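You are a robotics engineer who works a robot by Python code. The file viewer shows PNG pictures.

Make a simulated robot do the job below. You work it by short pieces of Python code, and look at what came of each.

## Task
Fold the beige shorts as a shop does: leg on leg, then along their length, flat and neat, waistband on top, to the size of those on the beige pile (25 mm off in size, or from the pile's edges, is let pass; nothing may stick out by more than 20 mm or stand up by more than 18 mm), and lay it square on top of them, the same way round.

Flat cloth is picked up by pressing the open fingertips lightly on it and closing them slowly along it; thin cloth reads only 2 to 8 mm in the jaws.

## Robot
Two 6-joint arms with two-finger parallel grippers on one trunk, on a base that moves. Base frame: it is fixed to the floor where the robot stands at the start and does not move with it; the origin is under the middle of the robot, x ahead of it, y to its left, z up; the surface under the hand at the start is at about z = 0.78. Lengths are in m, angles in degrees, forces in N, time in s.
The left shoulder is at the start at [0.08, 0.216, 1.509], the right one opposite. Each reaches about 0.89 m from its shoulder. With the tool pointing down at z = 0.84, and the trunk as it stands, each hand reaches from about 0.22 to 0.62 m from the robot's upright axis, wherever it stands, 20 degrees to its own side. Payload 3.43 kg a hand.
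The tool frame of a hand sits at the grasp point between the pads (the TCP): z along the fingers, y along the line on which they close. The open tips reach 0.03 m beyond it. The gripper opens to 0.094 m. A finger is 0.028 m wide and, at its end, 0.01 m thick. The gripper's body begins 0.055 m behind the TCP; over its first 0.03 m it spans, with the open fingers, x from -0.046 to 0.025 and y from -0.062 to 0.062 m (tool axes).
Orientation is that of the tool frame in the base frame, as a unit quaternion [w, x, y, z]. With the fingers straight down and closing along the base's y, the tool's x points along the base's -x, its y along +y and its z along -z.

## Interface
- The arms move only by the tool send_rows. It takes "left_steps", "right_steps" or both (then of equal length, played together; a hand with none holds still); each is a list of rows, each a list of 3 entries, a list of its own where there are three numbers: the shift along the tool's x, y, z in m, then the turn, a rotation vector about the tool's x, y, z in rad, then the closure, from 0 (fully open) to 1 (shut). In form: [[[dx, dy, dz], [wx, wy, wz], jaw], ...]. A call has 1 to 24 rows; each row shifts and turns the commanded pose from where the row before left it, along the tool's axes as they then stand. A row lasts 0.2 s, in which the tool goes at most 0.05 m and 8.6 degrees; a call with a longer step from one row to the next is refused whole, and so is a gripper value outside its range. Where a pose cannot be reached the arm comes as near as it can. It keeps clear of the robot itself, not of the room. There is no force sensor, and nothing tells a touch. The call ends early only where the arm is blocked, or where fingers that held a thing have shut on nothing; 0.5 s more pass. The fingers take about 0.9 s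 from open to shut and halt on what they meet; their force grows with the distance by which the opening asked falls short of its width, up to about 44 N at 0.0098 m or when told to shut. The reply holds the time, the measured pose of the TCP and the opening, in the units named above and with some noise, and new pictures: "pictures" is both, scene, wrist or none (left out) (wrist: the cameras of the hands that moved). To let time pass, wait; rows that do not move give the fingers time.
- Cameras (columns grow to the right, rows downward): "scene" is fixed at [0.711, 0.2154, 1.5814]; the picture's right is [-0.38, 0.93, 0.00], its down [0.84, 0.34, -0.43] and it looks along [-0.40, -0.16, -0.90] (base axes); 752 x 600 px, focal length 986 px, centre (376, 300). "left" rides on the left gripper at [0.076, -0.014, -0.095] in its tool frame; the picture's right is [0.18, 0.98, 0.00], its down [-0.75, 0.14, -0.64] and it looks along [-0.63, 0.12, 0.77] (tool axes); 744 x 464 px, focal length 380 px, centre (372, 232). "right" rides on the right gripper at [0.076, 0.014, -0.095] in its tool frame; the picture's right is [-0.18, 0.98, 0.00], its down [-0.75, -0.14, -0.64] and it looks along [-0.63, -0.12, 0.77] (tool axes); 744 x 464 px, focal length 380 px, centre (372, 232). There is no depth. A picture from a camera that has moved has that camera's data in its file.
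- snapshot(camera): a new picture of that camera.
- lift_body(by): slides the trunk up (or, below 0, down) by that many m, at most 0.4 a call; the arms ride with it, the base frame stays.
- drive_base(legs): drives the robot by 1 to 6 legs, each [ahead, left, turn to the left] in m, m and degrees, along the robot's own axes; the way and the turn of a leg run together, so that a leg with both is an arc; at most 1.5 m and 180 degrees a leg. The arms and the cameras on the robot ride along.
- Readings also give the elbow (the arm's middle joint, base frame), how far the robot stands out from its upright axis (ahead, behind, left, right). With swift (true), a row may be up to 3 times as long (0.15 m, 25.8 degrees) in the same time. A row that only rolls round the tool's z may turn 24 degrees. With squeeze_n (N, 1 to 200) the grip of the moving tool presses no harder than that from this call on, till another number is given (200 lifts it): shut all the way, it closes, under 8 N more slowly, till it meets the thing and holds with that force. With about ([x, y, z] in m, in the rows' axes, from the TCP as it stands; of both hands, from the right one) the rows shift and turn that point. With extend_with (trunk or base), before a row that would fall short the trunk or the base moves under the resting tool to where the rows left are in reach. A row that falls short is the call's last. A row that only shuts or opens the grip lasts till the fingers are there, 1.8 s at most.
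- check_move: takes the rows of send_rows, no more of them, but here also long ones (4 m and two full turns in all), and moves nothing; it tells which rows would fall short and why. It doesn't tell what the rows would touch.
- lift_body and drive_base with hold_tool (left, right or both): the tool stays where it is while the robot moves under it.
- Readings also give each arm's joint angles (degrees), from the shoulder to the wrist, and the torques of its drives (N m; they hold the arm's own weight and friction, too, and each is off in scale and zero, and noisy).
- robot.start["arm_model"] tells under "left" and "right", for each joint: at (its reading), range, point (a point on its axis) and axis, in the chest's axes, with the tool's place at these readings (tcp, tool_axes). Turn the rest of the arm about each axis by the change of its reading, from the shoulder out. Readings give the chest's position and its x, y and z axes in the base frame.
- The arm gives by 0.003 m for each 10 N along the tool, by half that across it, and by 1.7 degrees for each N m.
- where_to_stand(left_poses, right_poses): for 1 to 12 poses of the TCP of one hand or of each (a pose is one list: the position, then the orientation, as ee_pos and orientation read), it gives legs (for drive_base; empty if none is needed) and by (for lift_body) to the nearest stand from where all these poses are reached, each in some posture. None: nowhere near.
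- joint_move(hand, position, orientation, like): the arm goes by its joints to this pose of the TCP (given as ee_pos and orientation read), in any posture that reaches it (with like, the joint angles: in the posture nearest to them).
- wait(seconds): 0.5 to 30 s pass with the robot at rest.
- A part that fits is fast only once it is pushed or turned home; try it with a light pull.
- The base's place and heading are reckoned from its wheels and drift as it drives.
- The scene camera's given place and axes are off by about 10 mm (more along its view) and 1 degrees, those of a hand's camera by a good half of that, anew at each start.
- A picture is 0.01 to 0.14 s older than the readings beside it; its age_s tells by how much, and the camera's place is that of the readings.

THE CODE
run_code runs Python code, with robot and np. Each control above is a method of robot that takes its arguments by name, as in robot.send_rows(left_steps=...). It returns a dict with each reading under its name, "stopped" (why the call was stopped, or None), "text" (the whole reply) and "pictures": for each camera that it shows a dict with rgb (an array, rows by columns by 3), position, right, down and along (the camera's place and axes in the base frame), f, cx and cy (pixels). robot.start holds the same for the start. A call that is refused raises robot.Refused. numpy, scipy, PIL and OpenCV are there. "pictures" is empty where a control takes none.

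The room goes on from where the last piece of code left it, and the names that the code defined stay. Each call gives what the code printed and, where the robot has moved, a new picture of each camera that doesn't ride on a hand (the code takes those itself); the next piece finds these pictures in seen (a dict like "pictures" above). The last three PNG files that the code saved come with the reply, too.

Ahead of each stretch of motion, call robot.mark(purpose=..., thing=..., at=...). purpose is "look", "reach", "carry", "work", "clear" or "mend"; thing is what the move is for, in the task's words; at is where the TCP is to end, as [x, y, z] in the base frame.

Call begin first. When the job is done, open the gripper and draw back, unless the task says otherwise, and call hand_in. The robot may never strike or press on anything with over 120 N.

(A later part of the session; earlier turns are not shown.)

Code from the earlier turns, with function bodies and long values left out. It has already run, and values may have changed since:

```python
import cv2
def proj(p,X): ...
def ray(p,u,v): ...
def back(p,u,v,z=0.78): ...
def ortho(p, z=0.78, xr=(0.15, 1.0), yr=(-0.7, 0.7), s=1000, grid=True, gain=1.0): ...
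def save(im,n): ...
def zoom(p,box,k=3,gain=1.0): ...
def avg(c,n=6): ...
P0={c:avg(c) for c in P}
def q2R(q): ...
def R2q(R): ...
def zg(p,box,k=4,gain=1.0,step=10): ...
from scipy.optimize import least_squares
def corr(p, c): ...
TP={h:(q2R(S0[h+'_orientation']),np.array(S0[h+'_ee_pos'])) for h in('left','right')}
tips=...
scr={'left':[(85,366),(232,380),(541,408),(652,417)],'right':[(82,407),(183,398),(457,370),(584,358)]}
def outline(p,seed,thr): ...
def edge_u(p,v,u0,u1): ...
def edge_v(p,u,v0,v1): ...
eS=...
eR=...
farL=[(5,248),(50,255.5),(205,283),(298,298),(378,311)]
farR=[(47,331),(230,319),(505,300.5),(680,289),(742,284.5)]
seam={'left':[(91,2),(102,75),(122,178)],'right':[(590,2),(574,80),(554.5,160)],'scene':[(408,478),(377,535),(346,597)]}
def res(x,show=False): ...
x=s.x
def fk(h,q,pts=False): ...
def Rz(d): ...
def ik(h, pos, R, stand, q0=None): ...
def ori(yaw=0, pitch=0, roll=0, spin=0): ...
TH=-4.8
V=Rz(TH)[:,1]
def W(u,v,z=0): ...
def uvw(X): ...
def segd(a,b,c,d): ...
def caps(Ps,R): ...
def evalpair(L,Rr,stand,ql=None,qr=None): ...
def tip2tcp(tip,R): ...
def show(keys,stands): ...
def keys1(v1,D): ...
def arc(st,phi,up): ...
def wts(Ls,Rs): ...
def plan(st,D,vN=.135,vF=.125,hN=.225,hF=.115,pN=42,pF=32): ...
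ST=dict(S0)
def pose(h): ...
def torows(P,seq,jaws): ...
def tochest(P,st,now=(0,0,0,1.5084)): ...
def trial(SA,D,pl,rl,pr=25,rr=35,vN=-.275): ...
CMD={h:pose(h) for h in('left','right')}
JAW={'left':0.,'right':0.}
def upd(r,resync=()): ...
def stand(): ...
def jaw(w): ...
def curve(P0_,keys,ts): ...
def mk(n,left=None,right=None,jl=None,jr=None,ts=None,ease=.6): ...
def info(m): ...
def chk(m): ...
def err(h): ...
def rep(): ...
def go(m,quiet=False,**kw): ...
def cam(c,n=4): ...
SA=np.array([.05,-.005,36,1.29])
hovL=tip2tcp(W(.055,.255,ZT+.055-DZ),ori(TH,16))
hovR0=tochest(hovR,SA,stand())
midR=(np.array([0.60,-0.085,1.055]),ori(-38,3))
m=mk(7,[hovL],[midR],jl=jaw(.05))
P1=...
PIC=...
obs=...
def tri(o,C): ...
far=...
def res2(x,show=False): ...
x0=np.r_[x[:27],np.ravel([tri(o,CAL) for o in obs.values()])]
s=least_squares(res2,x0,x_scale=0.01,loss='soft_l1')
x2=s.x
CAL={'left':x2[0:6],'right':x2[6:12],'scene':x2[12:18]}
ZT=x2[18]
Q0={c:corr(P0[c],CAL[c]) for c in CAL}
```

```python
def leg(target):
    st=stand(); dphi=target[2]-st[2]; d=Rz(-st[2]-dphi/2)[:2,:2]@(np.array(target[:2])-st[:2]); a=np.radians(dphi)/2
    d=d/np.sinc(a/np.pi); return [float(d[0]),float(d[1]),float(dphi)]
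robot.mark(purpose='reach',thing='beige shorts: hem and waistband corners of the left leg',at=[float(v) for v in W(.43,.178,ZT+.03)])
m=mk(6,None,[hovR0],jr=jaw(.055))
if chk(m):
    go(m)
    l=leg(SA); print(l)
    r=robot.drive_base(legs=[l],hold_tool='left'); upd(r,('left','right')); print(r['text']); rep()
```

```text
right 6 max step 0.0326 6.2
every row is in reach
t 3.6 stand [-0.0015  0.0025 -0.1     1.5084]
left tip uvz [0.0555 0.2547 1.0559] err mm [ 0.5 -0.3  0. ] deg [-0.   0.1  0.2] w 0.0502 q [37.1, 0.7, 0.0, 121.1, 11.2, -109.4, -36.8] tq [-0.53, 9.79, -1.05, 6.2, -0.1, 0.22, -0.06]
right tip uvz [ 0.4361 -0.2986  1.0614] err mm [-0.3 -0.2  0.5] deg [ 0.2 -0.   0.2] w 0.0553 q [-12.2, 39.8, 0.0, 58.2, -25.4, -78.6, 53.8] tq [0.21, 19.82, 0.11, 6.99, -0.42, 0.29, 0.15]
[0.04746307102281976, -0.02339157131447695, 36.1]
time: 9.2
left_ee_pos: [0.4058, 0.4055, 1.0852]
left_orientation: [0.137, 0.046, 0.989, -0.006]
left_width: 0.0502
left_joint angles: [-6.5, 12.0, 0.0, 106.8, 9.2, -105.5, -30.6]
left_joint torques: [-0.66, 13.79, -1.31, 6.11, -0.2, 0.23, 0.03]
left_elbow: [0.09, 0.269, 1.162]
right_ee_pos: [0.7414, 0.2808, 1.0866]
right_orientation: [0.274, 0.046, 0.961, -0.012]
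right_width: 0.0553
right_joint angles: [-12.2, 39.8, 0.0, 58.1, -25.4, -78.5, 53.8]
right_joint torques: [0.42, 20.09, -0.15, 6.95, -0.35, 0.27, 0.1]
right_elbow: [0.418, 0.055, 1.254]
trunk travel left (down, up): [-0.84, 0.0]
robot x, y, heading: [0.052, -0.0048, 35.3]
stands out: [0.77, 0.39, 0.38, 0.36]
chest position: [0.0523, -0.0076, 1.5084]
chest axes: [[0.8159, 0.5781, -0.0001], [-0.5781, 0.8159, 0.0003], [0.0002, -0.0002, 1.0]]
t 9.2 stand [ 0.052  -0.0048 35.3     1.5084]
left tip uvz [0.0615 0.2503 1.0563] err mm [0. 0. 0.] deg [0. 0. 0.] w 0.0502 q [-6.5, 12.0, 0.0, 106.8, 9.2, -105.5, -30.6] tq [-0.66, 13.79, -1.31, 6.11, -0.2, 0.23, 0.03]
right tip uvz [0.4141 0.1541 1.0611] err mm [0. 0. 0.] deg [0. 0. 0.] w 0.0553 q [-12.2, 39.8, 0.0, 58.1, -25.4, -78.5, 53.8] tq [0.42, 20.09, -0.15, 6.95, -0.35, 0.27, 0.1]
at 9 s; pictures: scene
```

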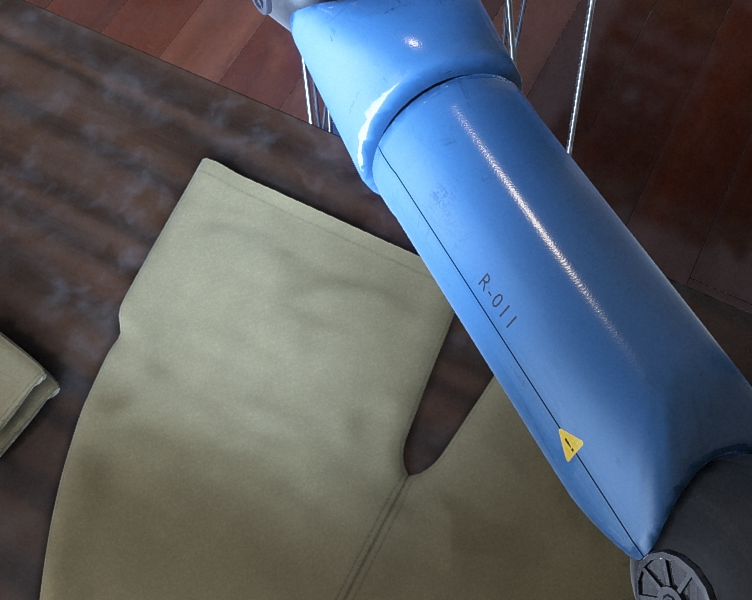

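```python
P2={c:avg(c) for c in('left','right')}
r=robot.lift_body(by=-0.215); upd(r,('left','right')); print(r['stopped']); rep()
P3={c:avg(c) for c in('left','right','scene')}; Q3={c:corr(P3[c],CAL[c]) for c in P3}
def ouv(p,z,ur=(-.1,.6),vr=(-.4,.42),s=1400,gain=1.2,Wf=None,marks=()):
    Wf=Wf or W
    us=ur[1]-np.arange(int((ur[1]-ur[0])*s))/s; vs=vr[1]-np.arange(int((vr[1]-vr[0])*s))/s
    o=Wf(0,0,z); X=o+us[:,None,None]*(Wf(1,0,z)-o)+vs[None,:,None]*(Wf(0,1,z)-o)
    uv,d=proj(p,X); uv[d<=0.01]=-10
    im=cv2.remap(p['rgb'],uv[...,0].astype('f4'),uv[...,1].astype('f4'),cv2.INTER_CUBIC); im=np.clip(im*float(gain),0,255).astype('u1'); ov=im.copy()
    for u in np.arange(np.ceil(ur[0]*20)/20,ur[1],.05): r=int(round((ur[1]-u)*s)); cv2.line(ov,(0,r),(im.shape[1],r),(0,255,255),1)
    for v in np.arange(np.ceil(vr[0]*20)/20,vr[1],.05): c=int(round((vr[1]-v)*s)); cv2.line(ov,(c,0),(c,im.shape[0]),(0,255,255),1)
    im=cv2.addWeighted(im,.78,ov,.22,0)
    for u in np.arange(np.ceil(ur[0]*20)/20,ur[1],.05): cv2.putText(im,f'{u:.2f}',(2,int(round((ur[1]-u)*s))-2),0,.4,(255,255,0),1)
    for v in np.arange(np.ceil(vr[0]*20)/20,vr[1],.05): cv2.putText(im,f'{v:.2f}',(int(round((vr[1]-v)*s))+2,12),0,.4,(255,255,0),1)
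    for u,v in marks: cv2.circle(im,(int((vr[1]-v)*s),int((ur[1]-u)*s)),3,(255,0,0),-1)
    return im
def both(Q,gl=1.6,gr=1.1): return np.hstack([zoom(Q['left'],(0,0,744,464),1,gl),zoom(Q['right'],(0,0,744,464),1,gr)])
save(both(Q3),'hands.png')
ref=[(-0.0029,-0.3166),(0.1248,0.3067),(0.1909,0.2873),(0.3139,0.2602),(0.3847,0.232),(0.4364,0.2009),(.187,0),(0,.3166)]
save(ouv(Q3['left'],ZT+.003,(-.05,.55),(-.1,.45),gain=1.6,marks=ref),'o_left.png'); save(ouv(Q3['right'],ZT+.008,(.3,.62),(0,.4),s=2000,marks=ref),'o_right.png')
```

```text
None
t 12.2 stand [ 0.0519 -0.0047 35.3     1.2937]
left tip uvz [0.0615 0.2508 0.8419] err mm [0. 0. 0.] deg [0. 0. 0.] w 0.0502 q [-6.5, 12.1, 0.0, 106.8, 9.2, -105.5, -30.6] tq [-0.05, 12.79, -1.64, 6.36, -0.22, 0.37, -0.1]
right tip uvz [0.4135 0.1546 0.8468] err mm [0. 0. 0.] deg [0. 0. 0.] w 0.0553 q [-12.3, 39.8, 0.0, 58.2, -25.4, -78.6, 53.8] tq [0.56, 20.49, 0.17, 6.33, -0.42, 0.38, 0.13]
at 12 s; pictures: scene, hands.png, o_left.png, o_right.png
```

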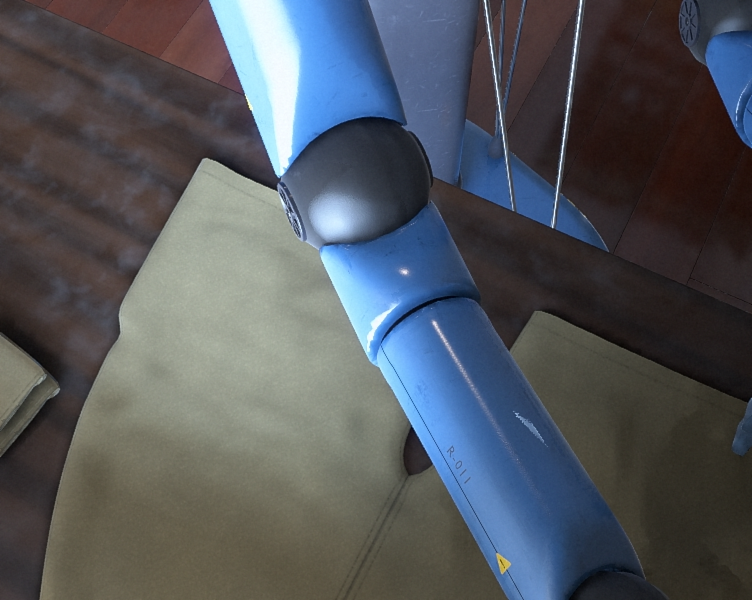

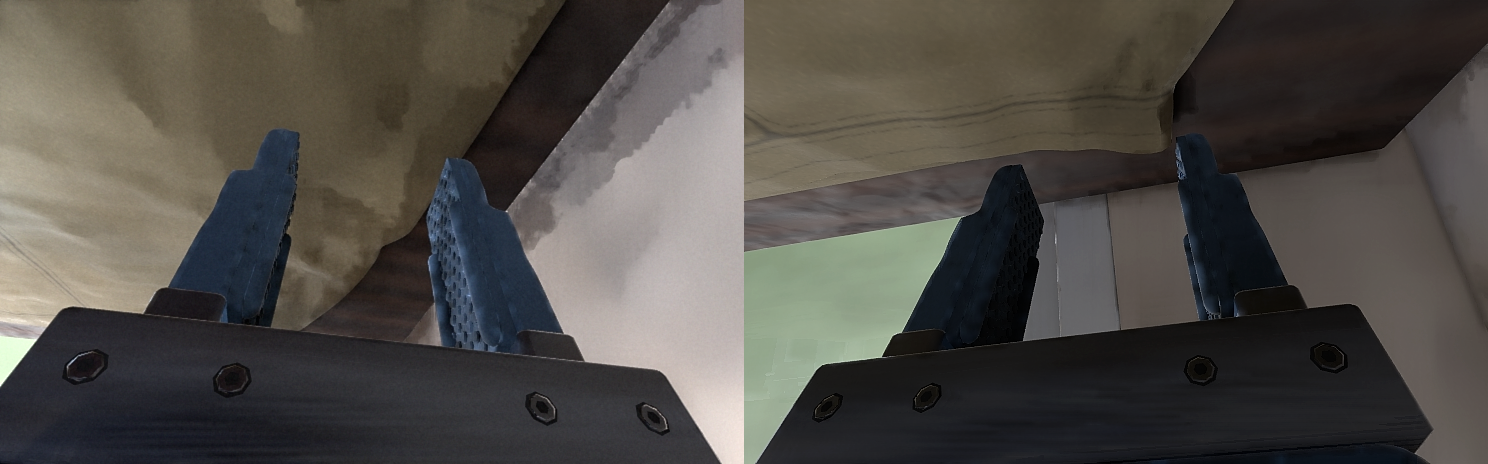

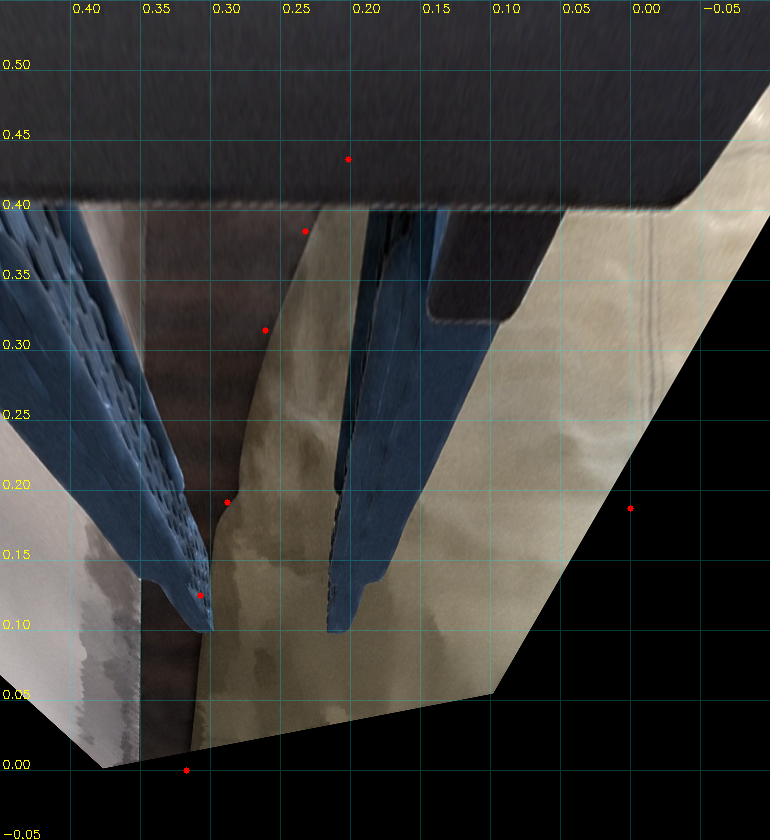

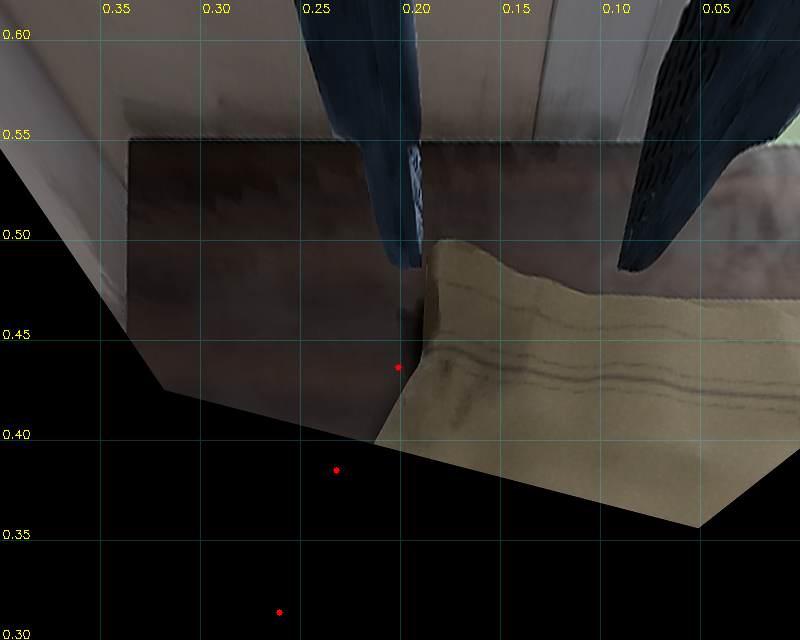

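```python
TFL=np.array([0.9213,0.470,ZT]); JUNC=np.array([0.7463,0.1251,0.7869])
# table's left edge in the start frame
tl=np.array([back(Q0['left'],edge_u(P0['left'],v,int(np.interp(v,[0,147,283],[518,450,392]))-8,int(np.interp(v,[0,147,283],[518,450,392]))+8),v,ZT) for v in range(10,280,20)]); kl=np.polyfit(tl[:,0],tl[:,1],1); print(kl)
kf=np.array([0.082,0.8833]); ks=np.array([-0.0838,0.1878])
def odo_fn(o):  # odometry -> true
    return lambda X:(Rz(o[2])@np.asarray(X).T).T+np.array([o[0],o[1],0])
A_left=np.array([back(Q3['left'],edge_u(P3['left'],v,int(np.interp(v,[0,210],[668,507]))-8,int(np.interp(v,[0,210],[668,507]))+8),v,ZT) for v in range(10,200,20)])
A_far=np.array([back(Q3['right'],u,edge_v(P3['right'],u,int(np.interp(u,[0,640],[251,148]))-7,int(np.interp(u,[0,640],[251,148]))+7),ZT) for u in [10,60,120,180,320,380]])
cor=back(Q3['right'],640,148,ZT); jn=back(Q3['right'],21,135,.7869)
print(uvw(cor),uvw(TFL),uvw(jn),uvw(JUNC))
Q2={c:corr(P2[c],CAL[c]) for c in P2}
save(zg(P2['left'],(0,0,440,290),3,1.6),'z2.png')
def f(o):
    T=odo_fn(o); a=T(A_left); b=T(A_far)
    return np.r_[(np.polyval(kl,a[:,0])-a[:,1])/.002,(np.polyval(kf,b[:,1])-b[:,0])/.006,(T(cor)-TFL)[:2]/[.006,.002],(T(jn)-JUNC)[:2]/.004,o[:2]/.006]
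s=least_squares(f,np.zeros(3),x_scale=[.01,.01,1]); print(s.x,s.fun.round(1))
```

```text
[-0.0843  0.5476]
[0.5688 0.3474 0.7802] [0.5617 0.3578 0.7802] [ 0.4179 -0.0152  0.7869] [ 0.4161 -0.0005  0.7869]
[0.0002 0.0007 0.689 ] [ 0.   0.   0.1  0.   0.  -0.1 -0.  -0.1 -0.1 -0.  -0.   0.   0.  -0.1 -0.  -0.   0.1  0.5 -0.2 -1.3  0.   0.1]
at 12 s; pictures: z2.png
```

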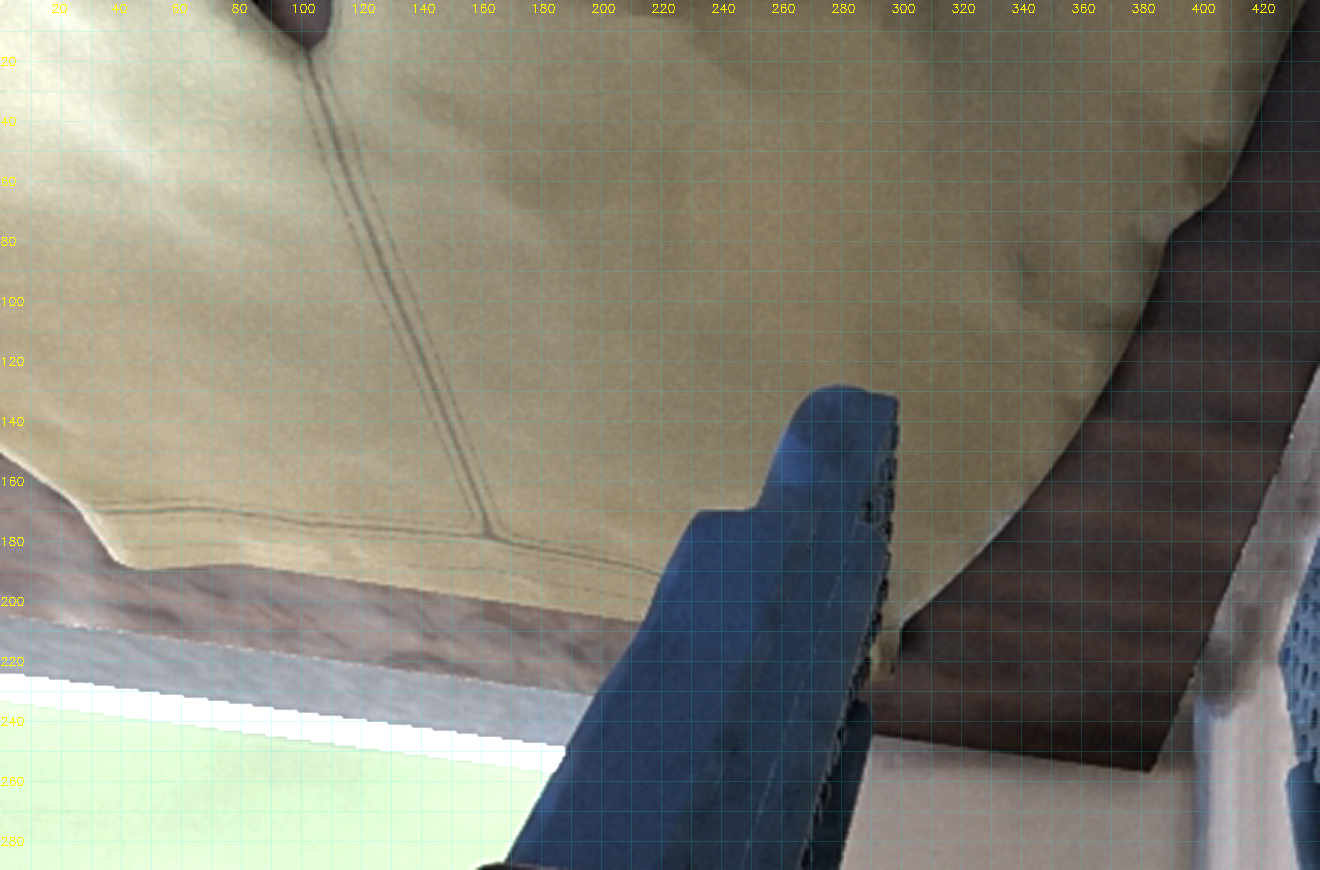

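```python
ODO=np.array([0.0002,0.0003,0.69])
def pose(h): return (odo_fn(ODO)(np.array(ST[h+'_ee_pos'])),Rz(ODO[2])@q2R(ST[h+'_orientation']))
def stand():
    s=ST['robot x, y, heading']; p=odo_fn(ODO)(np.array([s[0],s[1],0])); return np.r_[p[:2],s[2]+ODO[2],ST['chest position'][2]]
def fix(p,c,o=None):
    o=ODO if o is None else o; q=corr(p,CAL[c])
    if c!='scene':
        q['position']=odo_fn(o)(q['position'])
        for k in('right','down','along'): q[k]=Rz(o[2])@q[k]
    return q
def look(n=4):
    P={c:avg(c,n) for c in('left','right','scene')}; return P,{c:fix(P[c],c) for c in P}
print(list(robot.snapshot(camera='left').keys()))
for h in CMD: CMD[h]=pose(h)
gL=lambda v,h:tip2tcp(W(.037,v,ZT+h),ori(TH))
gR=lambda v,h:tip2tcp(W(.452,v,ZT+.0074+h),ori(TH,32))
robot.mark(purpose='reach',thing='beige shorts: hem and waistband corners of the left leg',at=[float(v) for v in gL(.294,.002)[0]])
m=mk(9,[tip2tcp(W(.042,.288,ZT+.028),ori(TH,4)),gL(.294,.005)],[gR(.179,.03),gR(.180,.005)],ts=[0,.6,1],ease=.9)
if chk(m):
    go(m); P4,Q4=look(); save(both(Q4,1.8,1.7),'hands.png')
```

```text
['stopped', 'text', 'taken', 'pictures']
left 9 max step 0.0117 2.9
right 9 max step 0.0144 0.1
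right hand would fall short: row 8 (row 8: the arm is stretched; short by 0.007 m and 0.0 degrees; the last pose is in reach with the trunk moved by -0.05 m; with extend_with the robot looks for a place from which the rows are in reach)
at 12 s; pictures: scene
```

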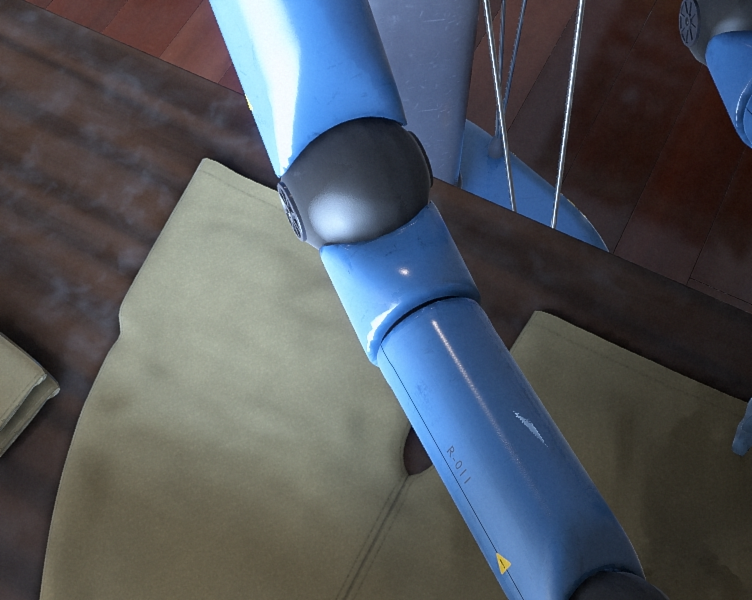

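```python
gR=lambda v,h:tip2tcp(W(.448,v,ZT+.014*np.sin(np.radians(37))+h),ori(TH+3,37))
print(ik('right',*gR(.18,-.003),stand())[:2])
m=mk(9,[tip2tcp(W(.042,.288,ZT+.028),ori(TH,4)),gL(.294,.005)],[gR(.179,.03),gR(.180,.005)],ts=[0,.6,1],ease=.9)
if chk(m):
    go(m); P4,Q4=look(); save(both(Q4,1.8,1.7),'hands.png')
```

```text
(array([-11.0235,  49.8908,   0.    ,  25.5465, -33.9239, -54.2627,  63.8341]), np.float64(7.089588579225647e-12))
left 9 max step 0.0117 2.9
right 9 max step 0.0128 1.7
every row is in reach
t 14.4 stand [ 0.0522 -0.0038 35.99    1.2937]
left tip uvz [0.0369 0.2941 0.7847] err mm [-0.1  0.  -0.5] deg [ 0.1 -0.1  0.1] w 0.0502 q [-5.7, 18.7, 0.0, 88.3, 0.0, -106.8, -35.0] tq [-0.4, 15.59, -1.62, 6.42, -0.26, 0.05, -0.06]
right tip uvz [0.4484 0.1795 0.7936] err mm [ 0.3 -0.5  0.1] deg [ 0.  0. -0.] w 0.0553 q [-11.1, 48.7, 0.0, 29.6, -32.9, -56.6, 62.1] tq [0.3, 21.52, -0.22, 6.71, -0.39, 0.16, 0.05]
at 14 s; pictures: scene, hands.png
```

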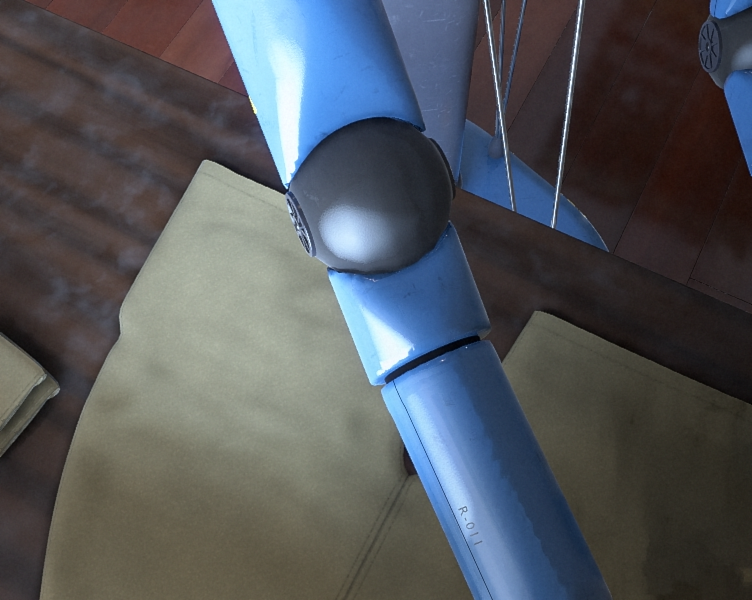

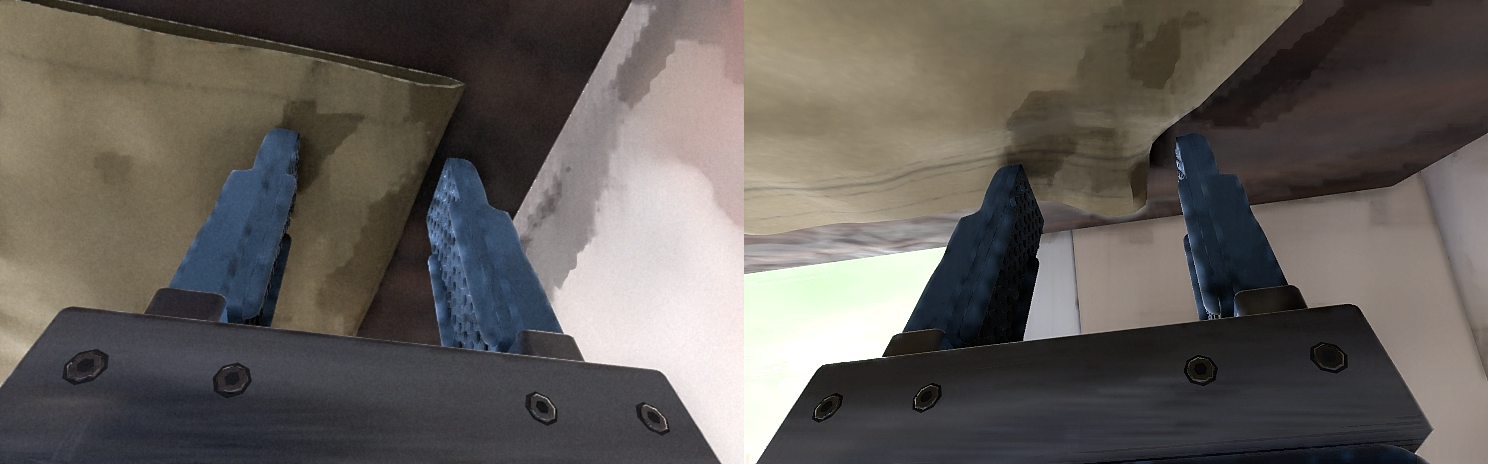

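```python
def avgpos(h,n=12):
    # mean TCP from the camera's told place (less noise than one reading)
    ps=[robot.snapshot(camera=h)['pictures'][h] for i in range(n)]
    return np.mean([p['position'] for p in ps],0),np.std([p['position'] for p in ps],0)
b4={h:avgpos(h) for h in CMD}; print(b4)
m=mk(3,[gL(.293,0.0)],[gR(.179,0.0)],ease=0)
go(m)
for h in CMD: print(h,(avgpos(h)[0]-b4[h][0])*1000)
P5,Q5=look(); save(both(Q5,1.8,1.5),'hands.png')
```

```text
{'left': (array([0.3207, 0.4382, 0.9098]), array([0., 0., 0.])), 'right': (array([0.661 , 0.3127, 0.8474]), array([0., 0., 0.]))}
t 15.3 stand [ 0.0522 -0.0038 35.99    1.2939]
left tip uvz [0.0364 0.2933 0.7825] err mm [-0.8  0.3  2.3] deg [ 0.1 -0.5  0.1] w 0.05 q [-5.7, 18.5, 0.0, 88.0, 0.2, -106.3, -35.0] tq [0.15, 12.13, -1.26, 4.32, -0.37, -0.16, -0.02]
right tip uvz [0.4483 0.1792 0.7915] err mm [0.2 0.2 2.9] deg [-0.  -0.2  0.1] w 0.0551 q [-11.1, 49.5, 0.0, 27.2, -33.7, -55.3, 63.1] tq [0.81, 18.52, 0.07, 3.68, 0.05, -0.16, 0.22]
left [-1.1 -0.6 -2.5]
right [-0.1 -0.3 -2.6]
at 15 s; pictures: scene, hands.png
```

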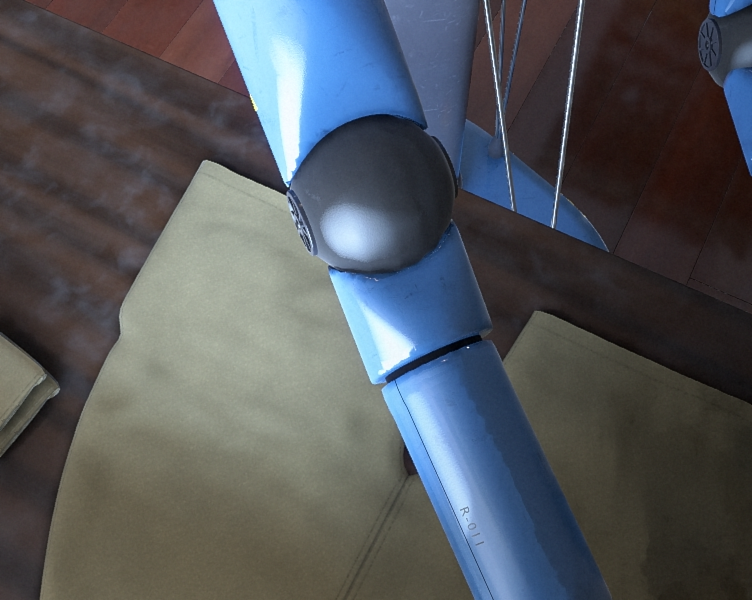

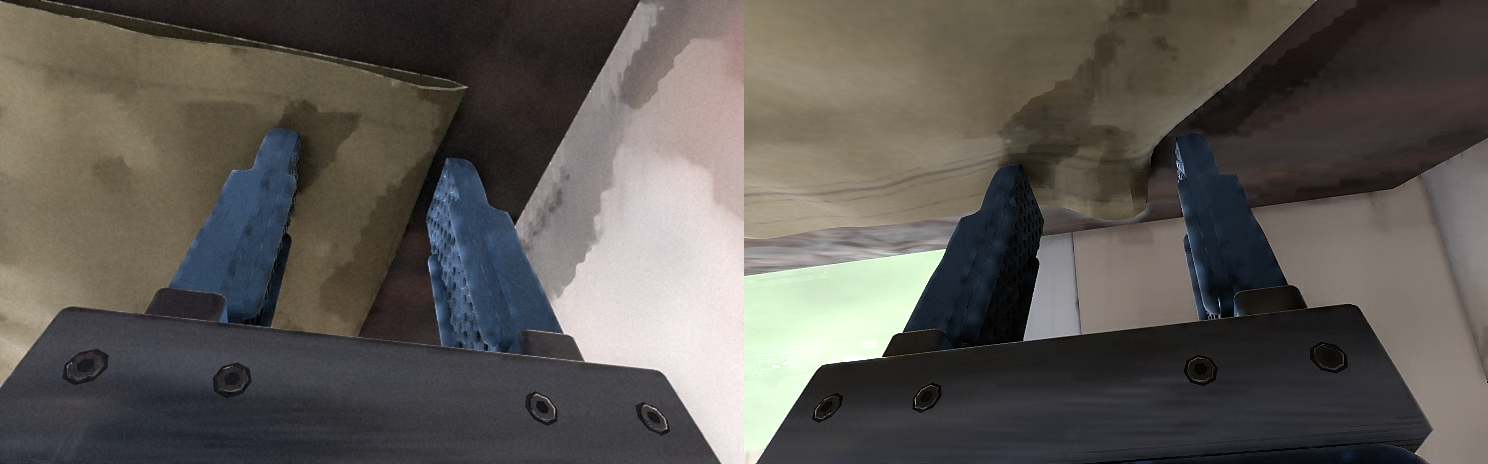

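```python
robot.mark(purpose='reach',thing='beige shorts: pinch both corners of the left leg',at=[float(v) for v in gL(.271,0)[0]])
n=11; sj=np.clip(np.arange(1,n+1)/9,0,1); sa=np.clip((np.arange(1,n+1)-1)/9,0,1)
m={}
for h,g,v0,dv in(('left',gL,.293,.021),('right',gR,.179,.023)):
    seq=[g(v0-dv*a,.0007*min(1,3*a)) for a in sa]; js=list(JAW[h]+(1-JAW[h])*sj); m[h]=(torows(CMD[h],seq,js),seq,js)
go(m); P6,Q6=look(); save(np.vstack([zoom(Q6['left'],(150,0,600,330),2.5,1.8)]),'l.png'); save(zoom(Q6['right'],(150,0,600,330),2.5,1.5),'r.png')
```

```text
t 18.2 stand [ 0.0522 -0.0038 35.99    1.2938]
left tip uvz [0.0368 0.2736 0.7849] err mm [-0.1  1.4  4. ] deg [ 0.3 -0.1  0.3] w 0.0101 q [-8.0, 17.0, 0.0, 90.6, -0.3, -107.5, -32.6] tq [-0.73, 10.14, -1.11, 3.35, 0.02, -0.44, -0.03]
right tip uvz [0.4474 0.1569 0.7928] err mm [-0.7  0.9  3.5] deg [ 0.1 -0.3 -0.1] w 0.0047 q [-9.8, 42.1, 0.0, 41.7, -30.9, -60.6, 57.6] tq [2.44, 16.65, 0.06, 4.27, -0.17, -0.41, 0.04]
at 18 s; pictures: scene, l.png, r.png
```

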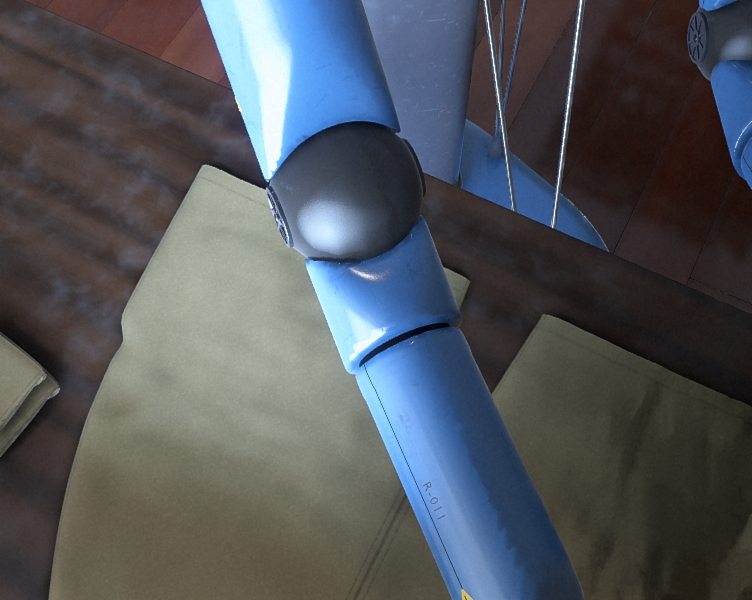

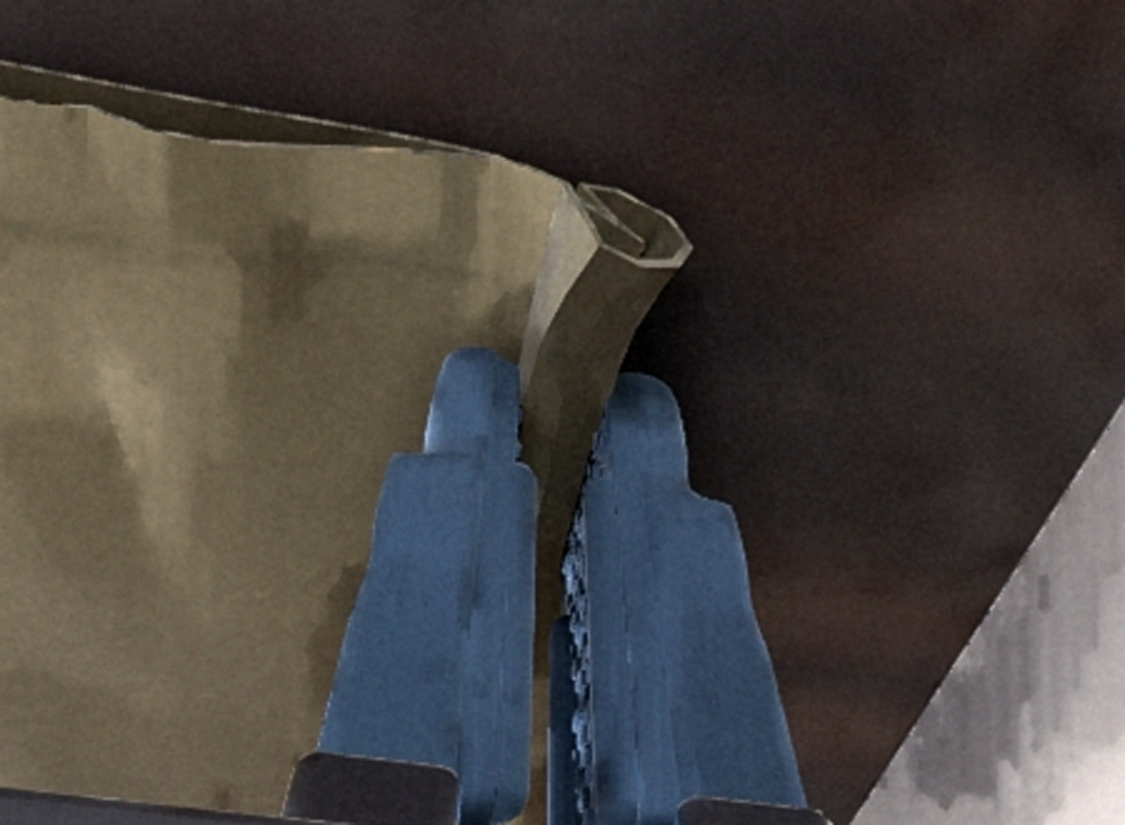

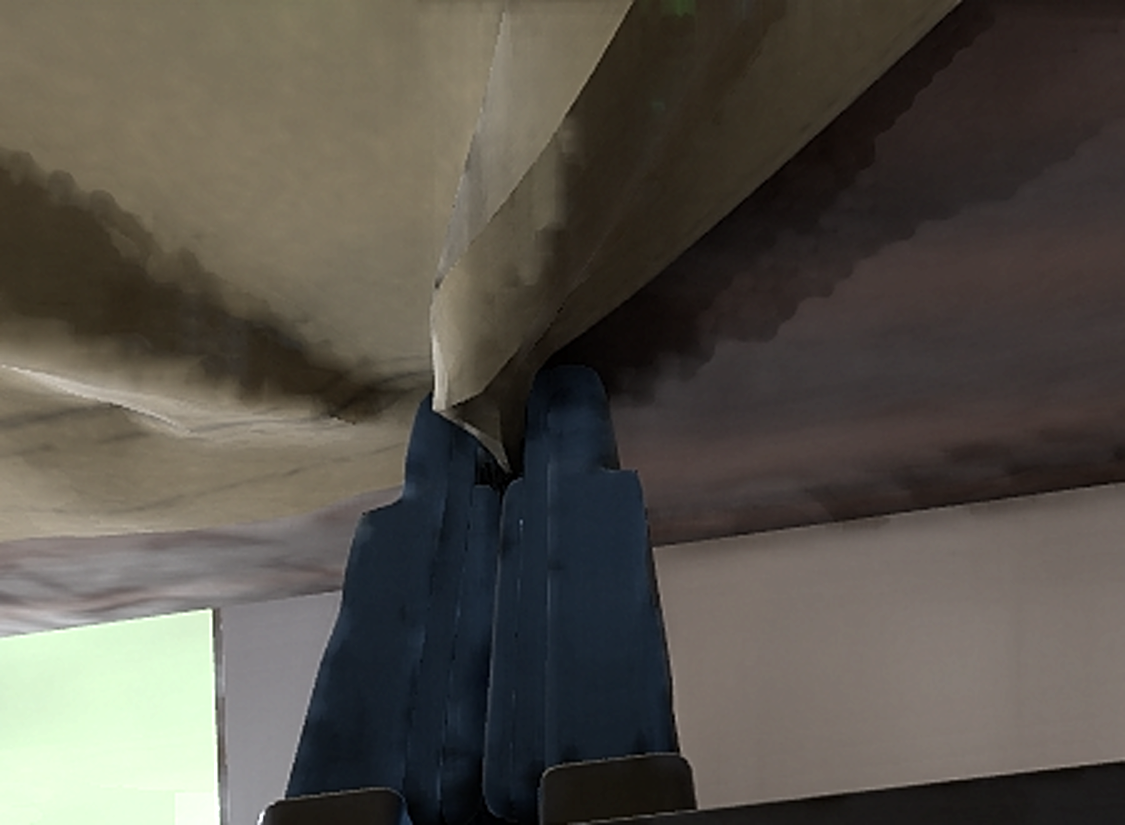

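```python
k1=(tip2tcp(W(.041,.240,ZT+.105),ori(TH,11,5)),tip2tcp(W(.447,.148,ZT+.05),ori(TH+2,31,5)))
k2=(tip2tcp(W(.052,.140,ZT+.205),ori(TH,32,8)),tip2tcp(W(.444,.122,ZT+.095),ori(TH,24,10)))
show([k1,k2],[stand()]*2)
robot.mark(purpose='work',thing='beige shorts: fold the left leg onto the right',at=[float(v) for v in W(.04,-.27,ZT+.05)])
m=mk(14,[k1[0],k2[0]],[k1[1],k2[1]])
if chk(m):
    go(m); P7,Q7=look(); save(both(Q7,1.6,1.3),'hands.png')
```

```text
eL 0.002 eR 0.000 gap 0.189 [ -11.   13.  115.    1. -115.  -29.] [ -7.  39.  57. -19. -71.  49.] elb [0.1  0.27 0.95] [0.43 0.04 1.04]
eL 0.000 eR 0.000 gap 0.156 [ -24.    7.  140.    3. -114.  -18.] [ -2.  37.  70.  -9. -83.  44.] elb [0.07 0.23 0.94] [0.44 0.02 1.03]
left 14 max step 0.0235 3.5
right 14 max step 0.0092 1.5
left hand would fall short: row 8 (row 8: joint 5 at its end (1 is at the shoulder); short by 0.023 m and 3.0 degrees; another posture of the arm reaches the last pose; with extend_with the robot looks for a place from which the rows are in reach)
at 18 s; pictures: scene
```

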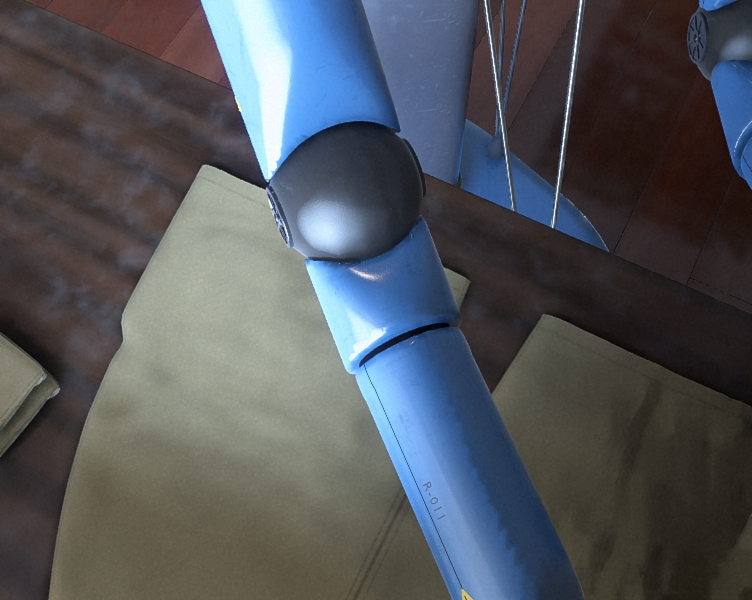

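```python
k1=(tip2tcp(W(.041,.240,ZT+.105),ori(TH,16,6)),k1[1])
k2=(tip2tcp(W(.052,.140,ZT+.205),ori(TH,34,8)),k2[1])
m=mk(14,[k1[0],k2[0]],[k1[1],k2[1]])
if chk(m):
    go(m); P7,Q7=look(); save(both(Q7,1.6,1.3),'hands.png')
```

```text
left 14 max step 0.0235 3.2
right 14 max step 0.0092 1.5
every row is in reach
t 21.7 stand [ 0.0522 -0.0038 35.99    1.2937]
left tip uvz [0.0518 0.1405 0.9841] err mm [-0.1  0.5 -1. ] deg [-0.1  0.2 -0. ] w 0.0086 q [-22.6, 5.2, 0.0, 140.5, 4.0, -111.1, -18.1] tq [-0.81, 10.66, -1.29, 4.93, -0.34, 0.87, 0.03]
right tip uvz [0.4438 0.1216 0.8745] err mm [-0.3 -0.3 -0.6] deg [-0.2 -0.1  0. ] w 0.0047 q [-2.3, 37.2, 0.0, 70.1, -9.5, -83.1, 44.3] tq [0.56, 20.87, -0.14, 6.75, -0.14, 0.54, 0.17]
at 22 s; pictures: scene, hands.png
```

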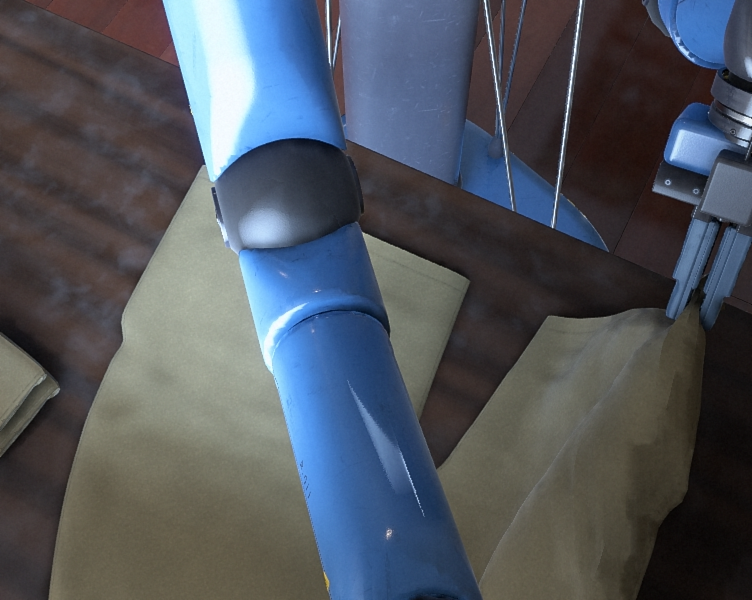

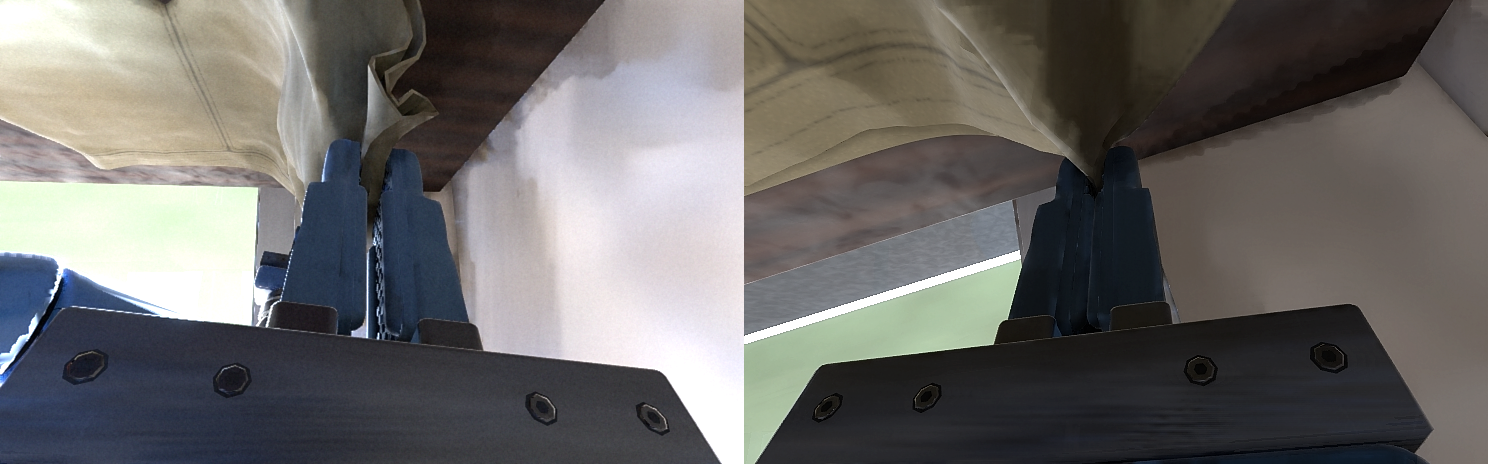

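```python
save(ouv(Q7['left'],ZT+.006,(.1,.6),(-.35,.2),s=1600,gain=1.3,marks=ref+[(0.4681,-0.1947),(.4161,0)]),'o_left.png')
save(ouv(Q7['scene'],ZT+.003,(-.05,.45),(-.4,.2),s=1600,gain=1.2,marks=ref),'o_scene.png')
tgt=stand()[:3].copy(); tgt[:2]-=0.262*V[:2]; l=leg(tgt); print(l)
r=robot.drive_base(legs=[l]); upd(r,('left','right')); print(r['stopped']); rep()
P8,Q8=look(); save(both(Q8,1.3,1.3),'hands.png')
```

```text
[-0.17116158005102297, -0.19836258093309153, 0.0]
None
t 24.8 stand [ 0.0303 -0.2666 35.89    1.2938]
left tip uvz [ 0.0542 -0.1244  0.9844] err mm [0. 0. 0.] deg [0. 0. 0.] w 0.0086 q [-22.6, 5.2, 0.0, 140.4, 4.0, -111.1, -18.1] tq [-0.3, 10.07, -1.3, 5.21, -0.37, 0.73, -0.02]
right tip uvz [ 0.4463 -0.1427  0.875 ] err mm [0. 0. 0.] deg [0. 0. 0.] w 0.0047 q [-2.3, 37.2, 0.0, 70.0, -9.5, -83.0, 44.3] tq [0.54, 19.87, 0.22, 7.04, -0.05, 0.51, 0.13]
at 25 s; pictures: scene, o_left.png, o_scene.png, hands.png
```

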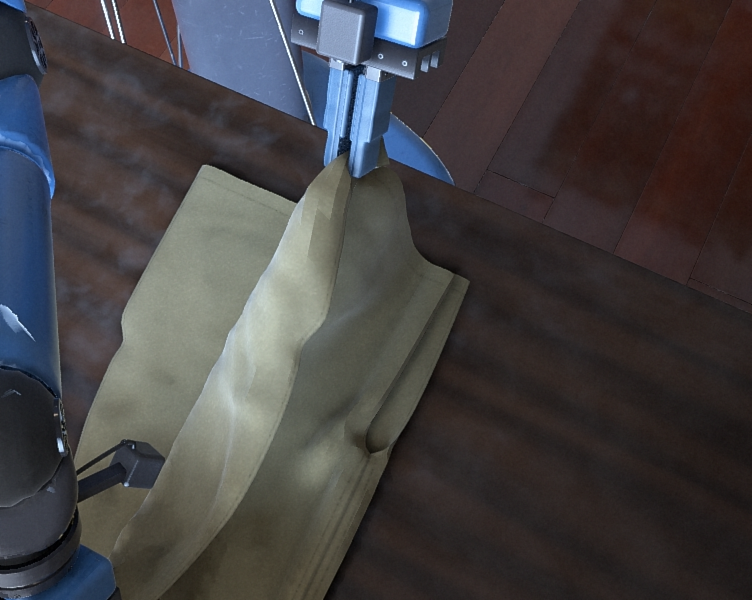

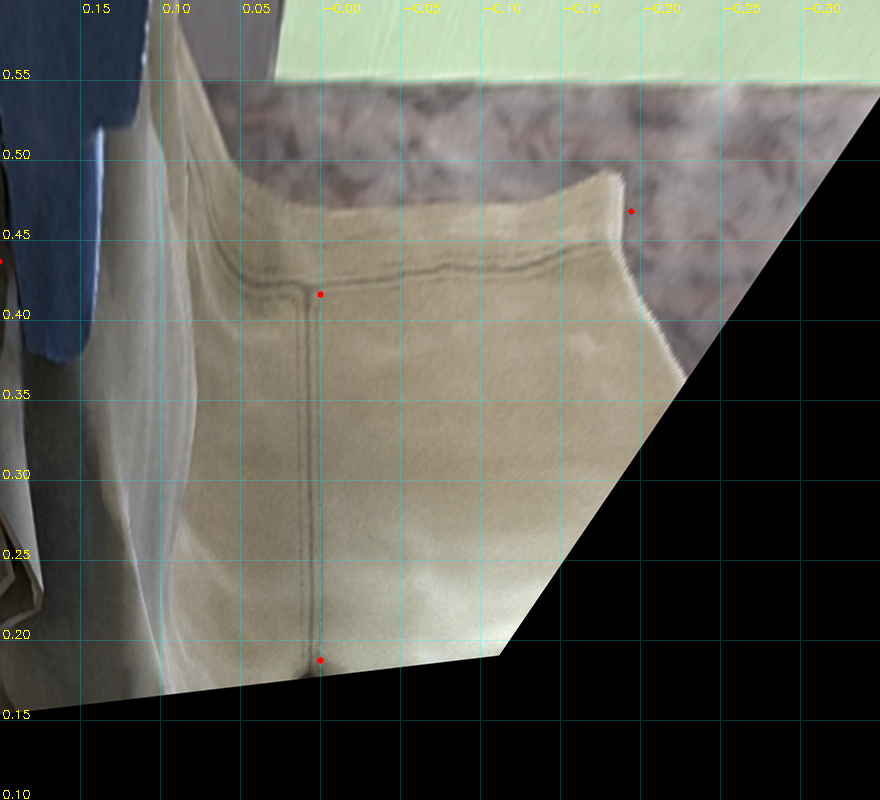

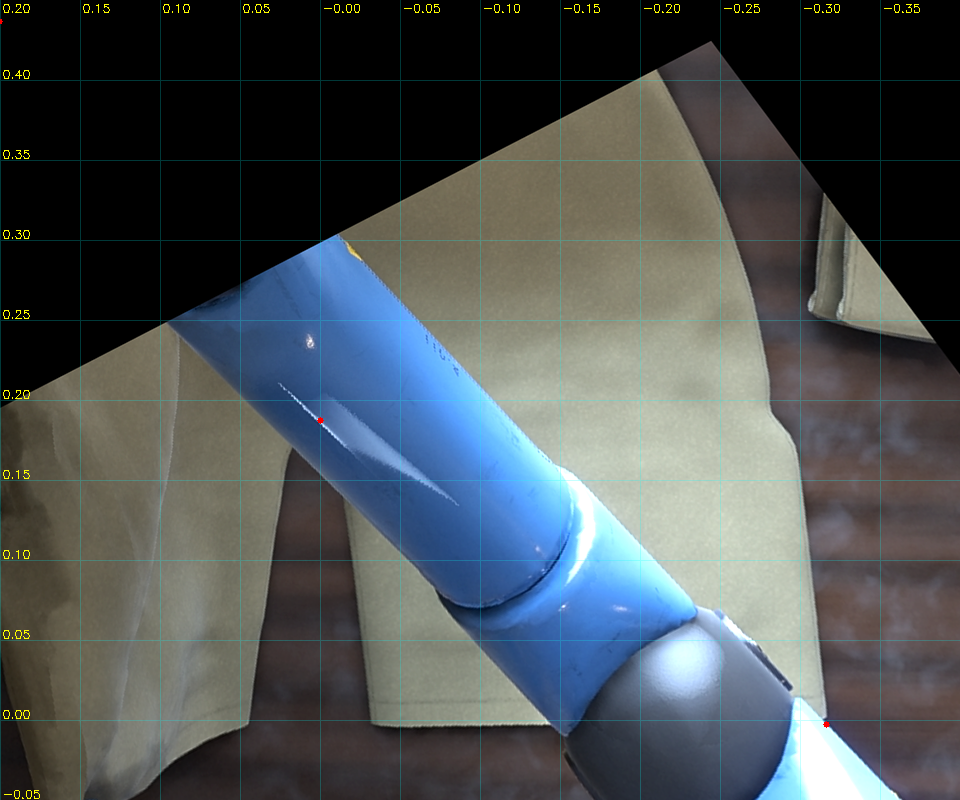

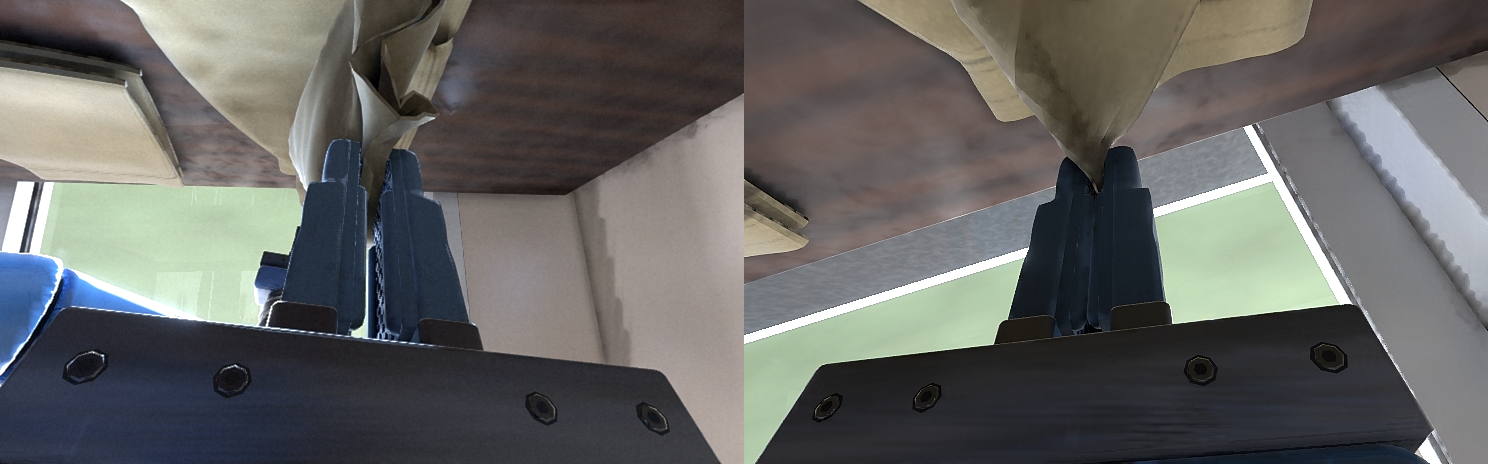

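```python
save(ouv(Q8['scene'],ZT+.005,(-.05,.45),(-.4,.1),s=1800,gain=1.2,marks=ref),'o_scene.png')
save(zg(P8['left'],(0,20,620,220),2,1.3,step=10),'z1.png')
save(ouv(Q8['right'],ZT+.008,(.35,.62),(-.38,.08),s=2000,gain=1.3,marks=ref),'o_right.png')
PT=dict(zip(obs,x2[27:].reshape(-1,3)))
for n in('pNL','bNL','pFL','tFL'): print(n,proj(Q8['left'],PT[n])[0],proj(Q8['right'],PT[n])[0])
p,R=pose('left'); print([proj(Q8['scene'],p+R@np.array([-.014,y,.03]))[0] for y in(-.0143,-.0043,.0043,.0143)])
```

```text
pNL [125.2989  82.0385] [-5750.3373 -2831.833 ]
bNL [140.6352  71.2399] [-3261.3902 -1893.2852]
pFL [184.7647 184.5993] [ 64.1302 238.5231]
tFL [567.6732 193.1061] [1023.2067  -41.4579]
[array([316.2393, 166.2545]), array([328.2041, 170.4828]), array([338.5831, 174.1507]), array([350.7571, 178.453 ])]
at 25 s; pictures: o_scene.png, z1.png, o_right.png
```

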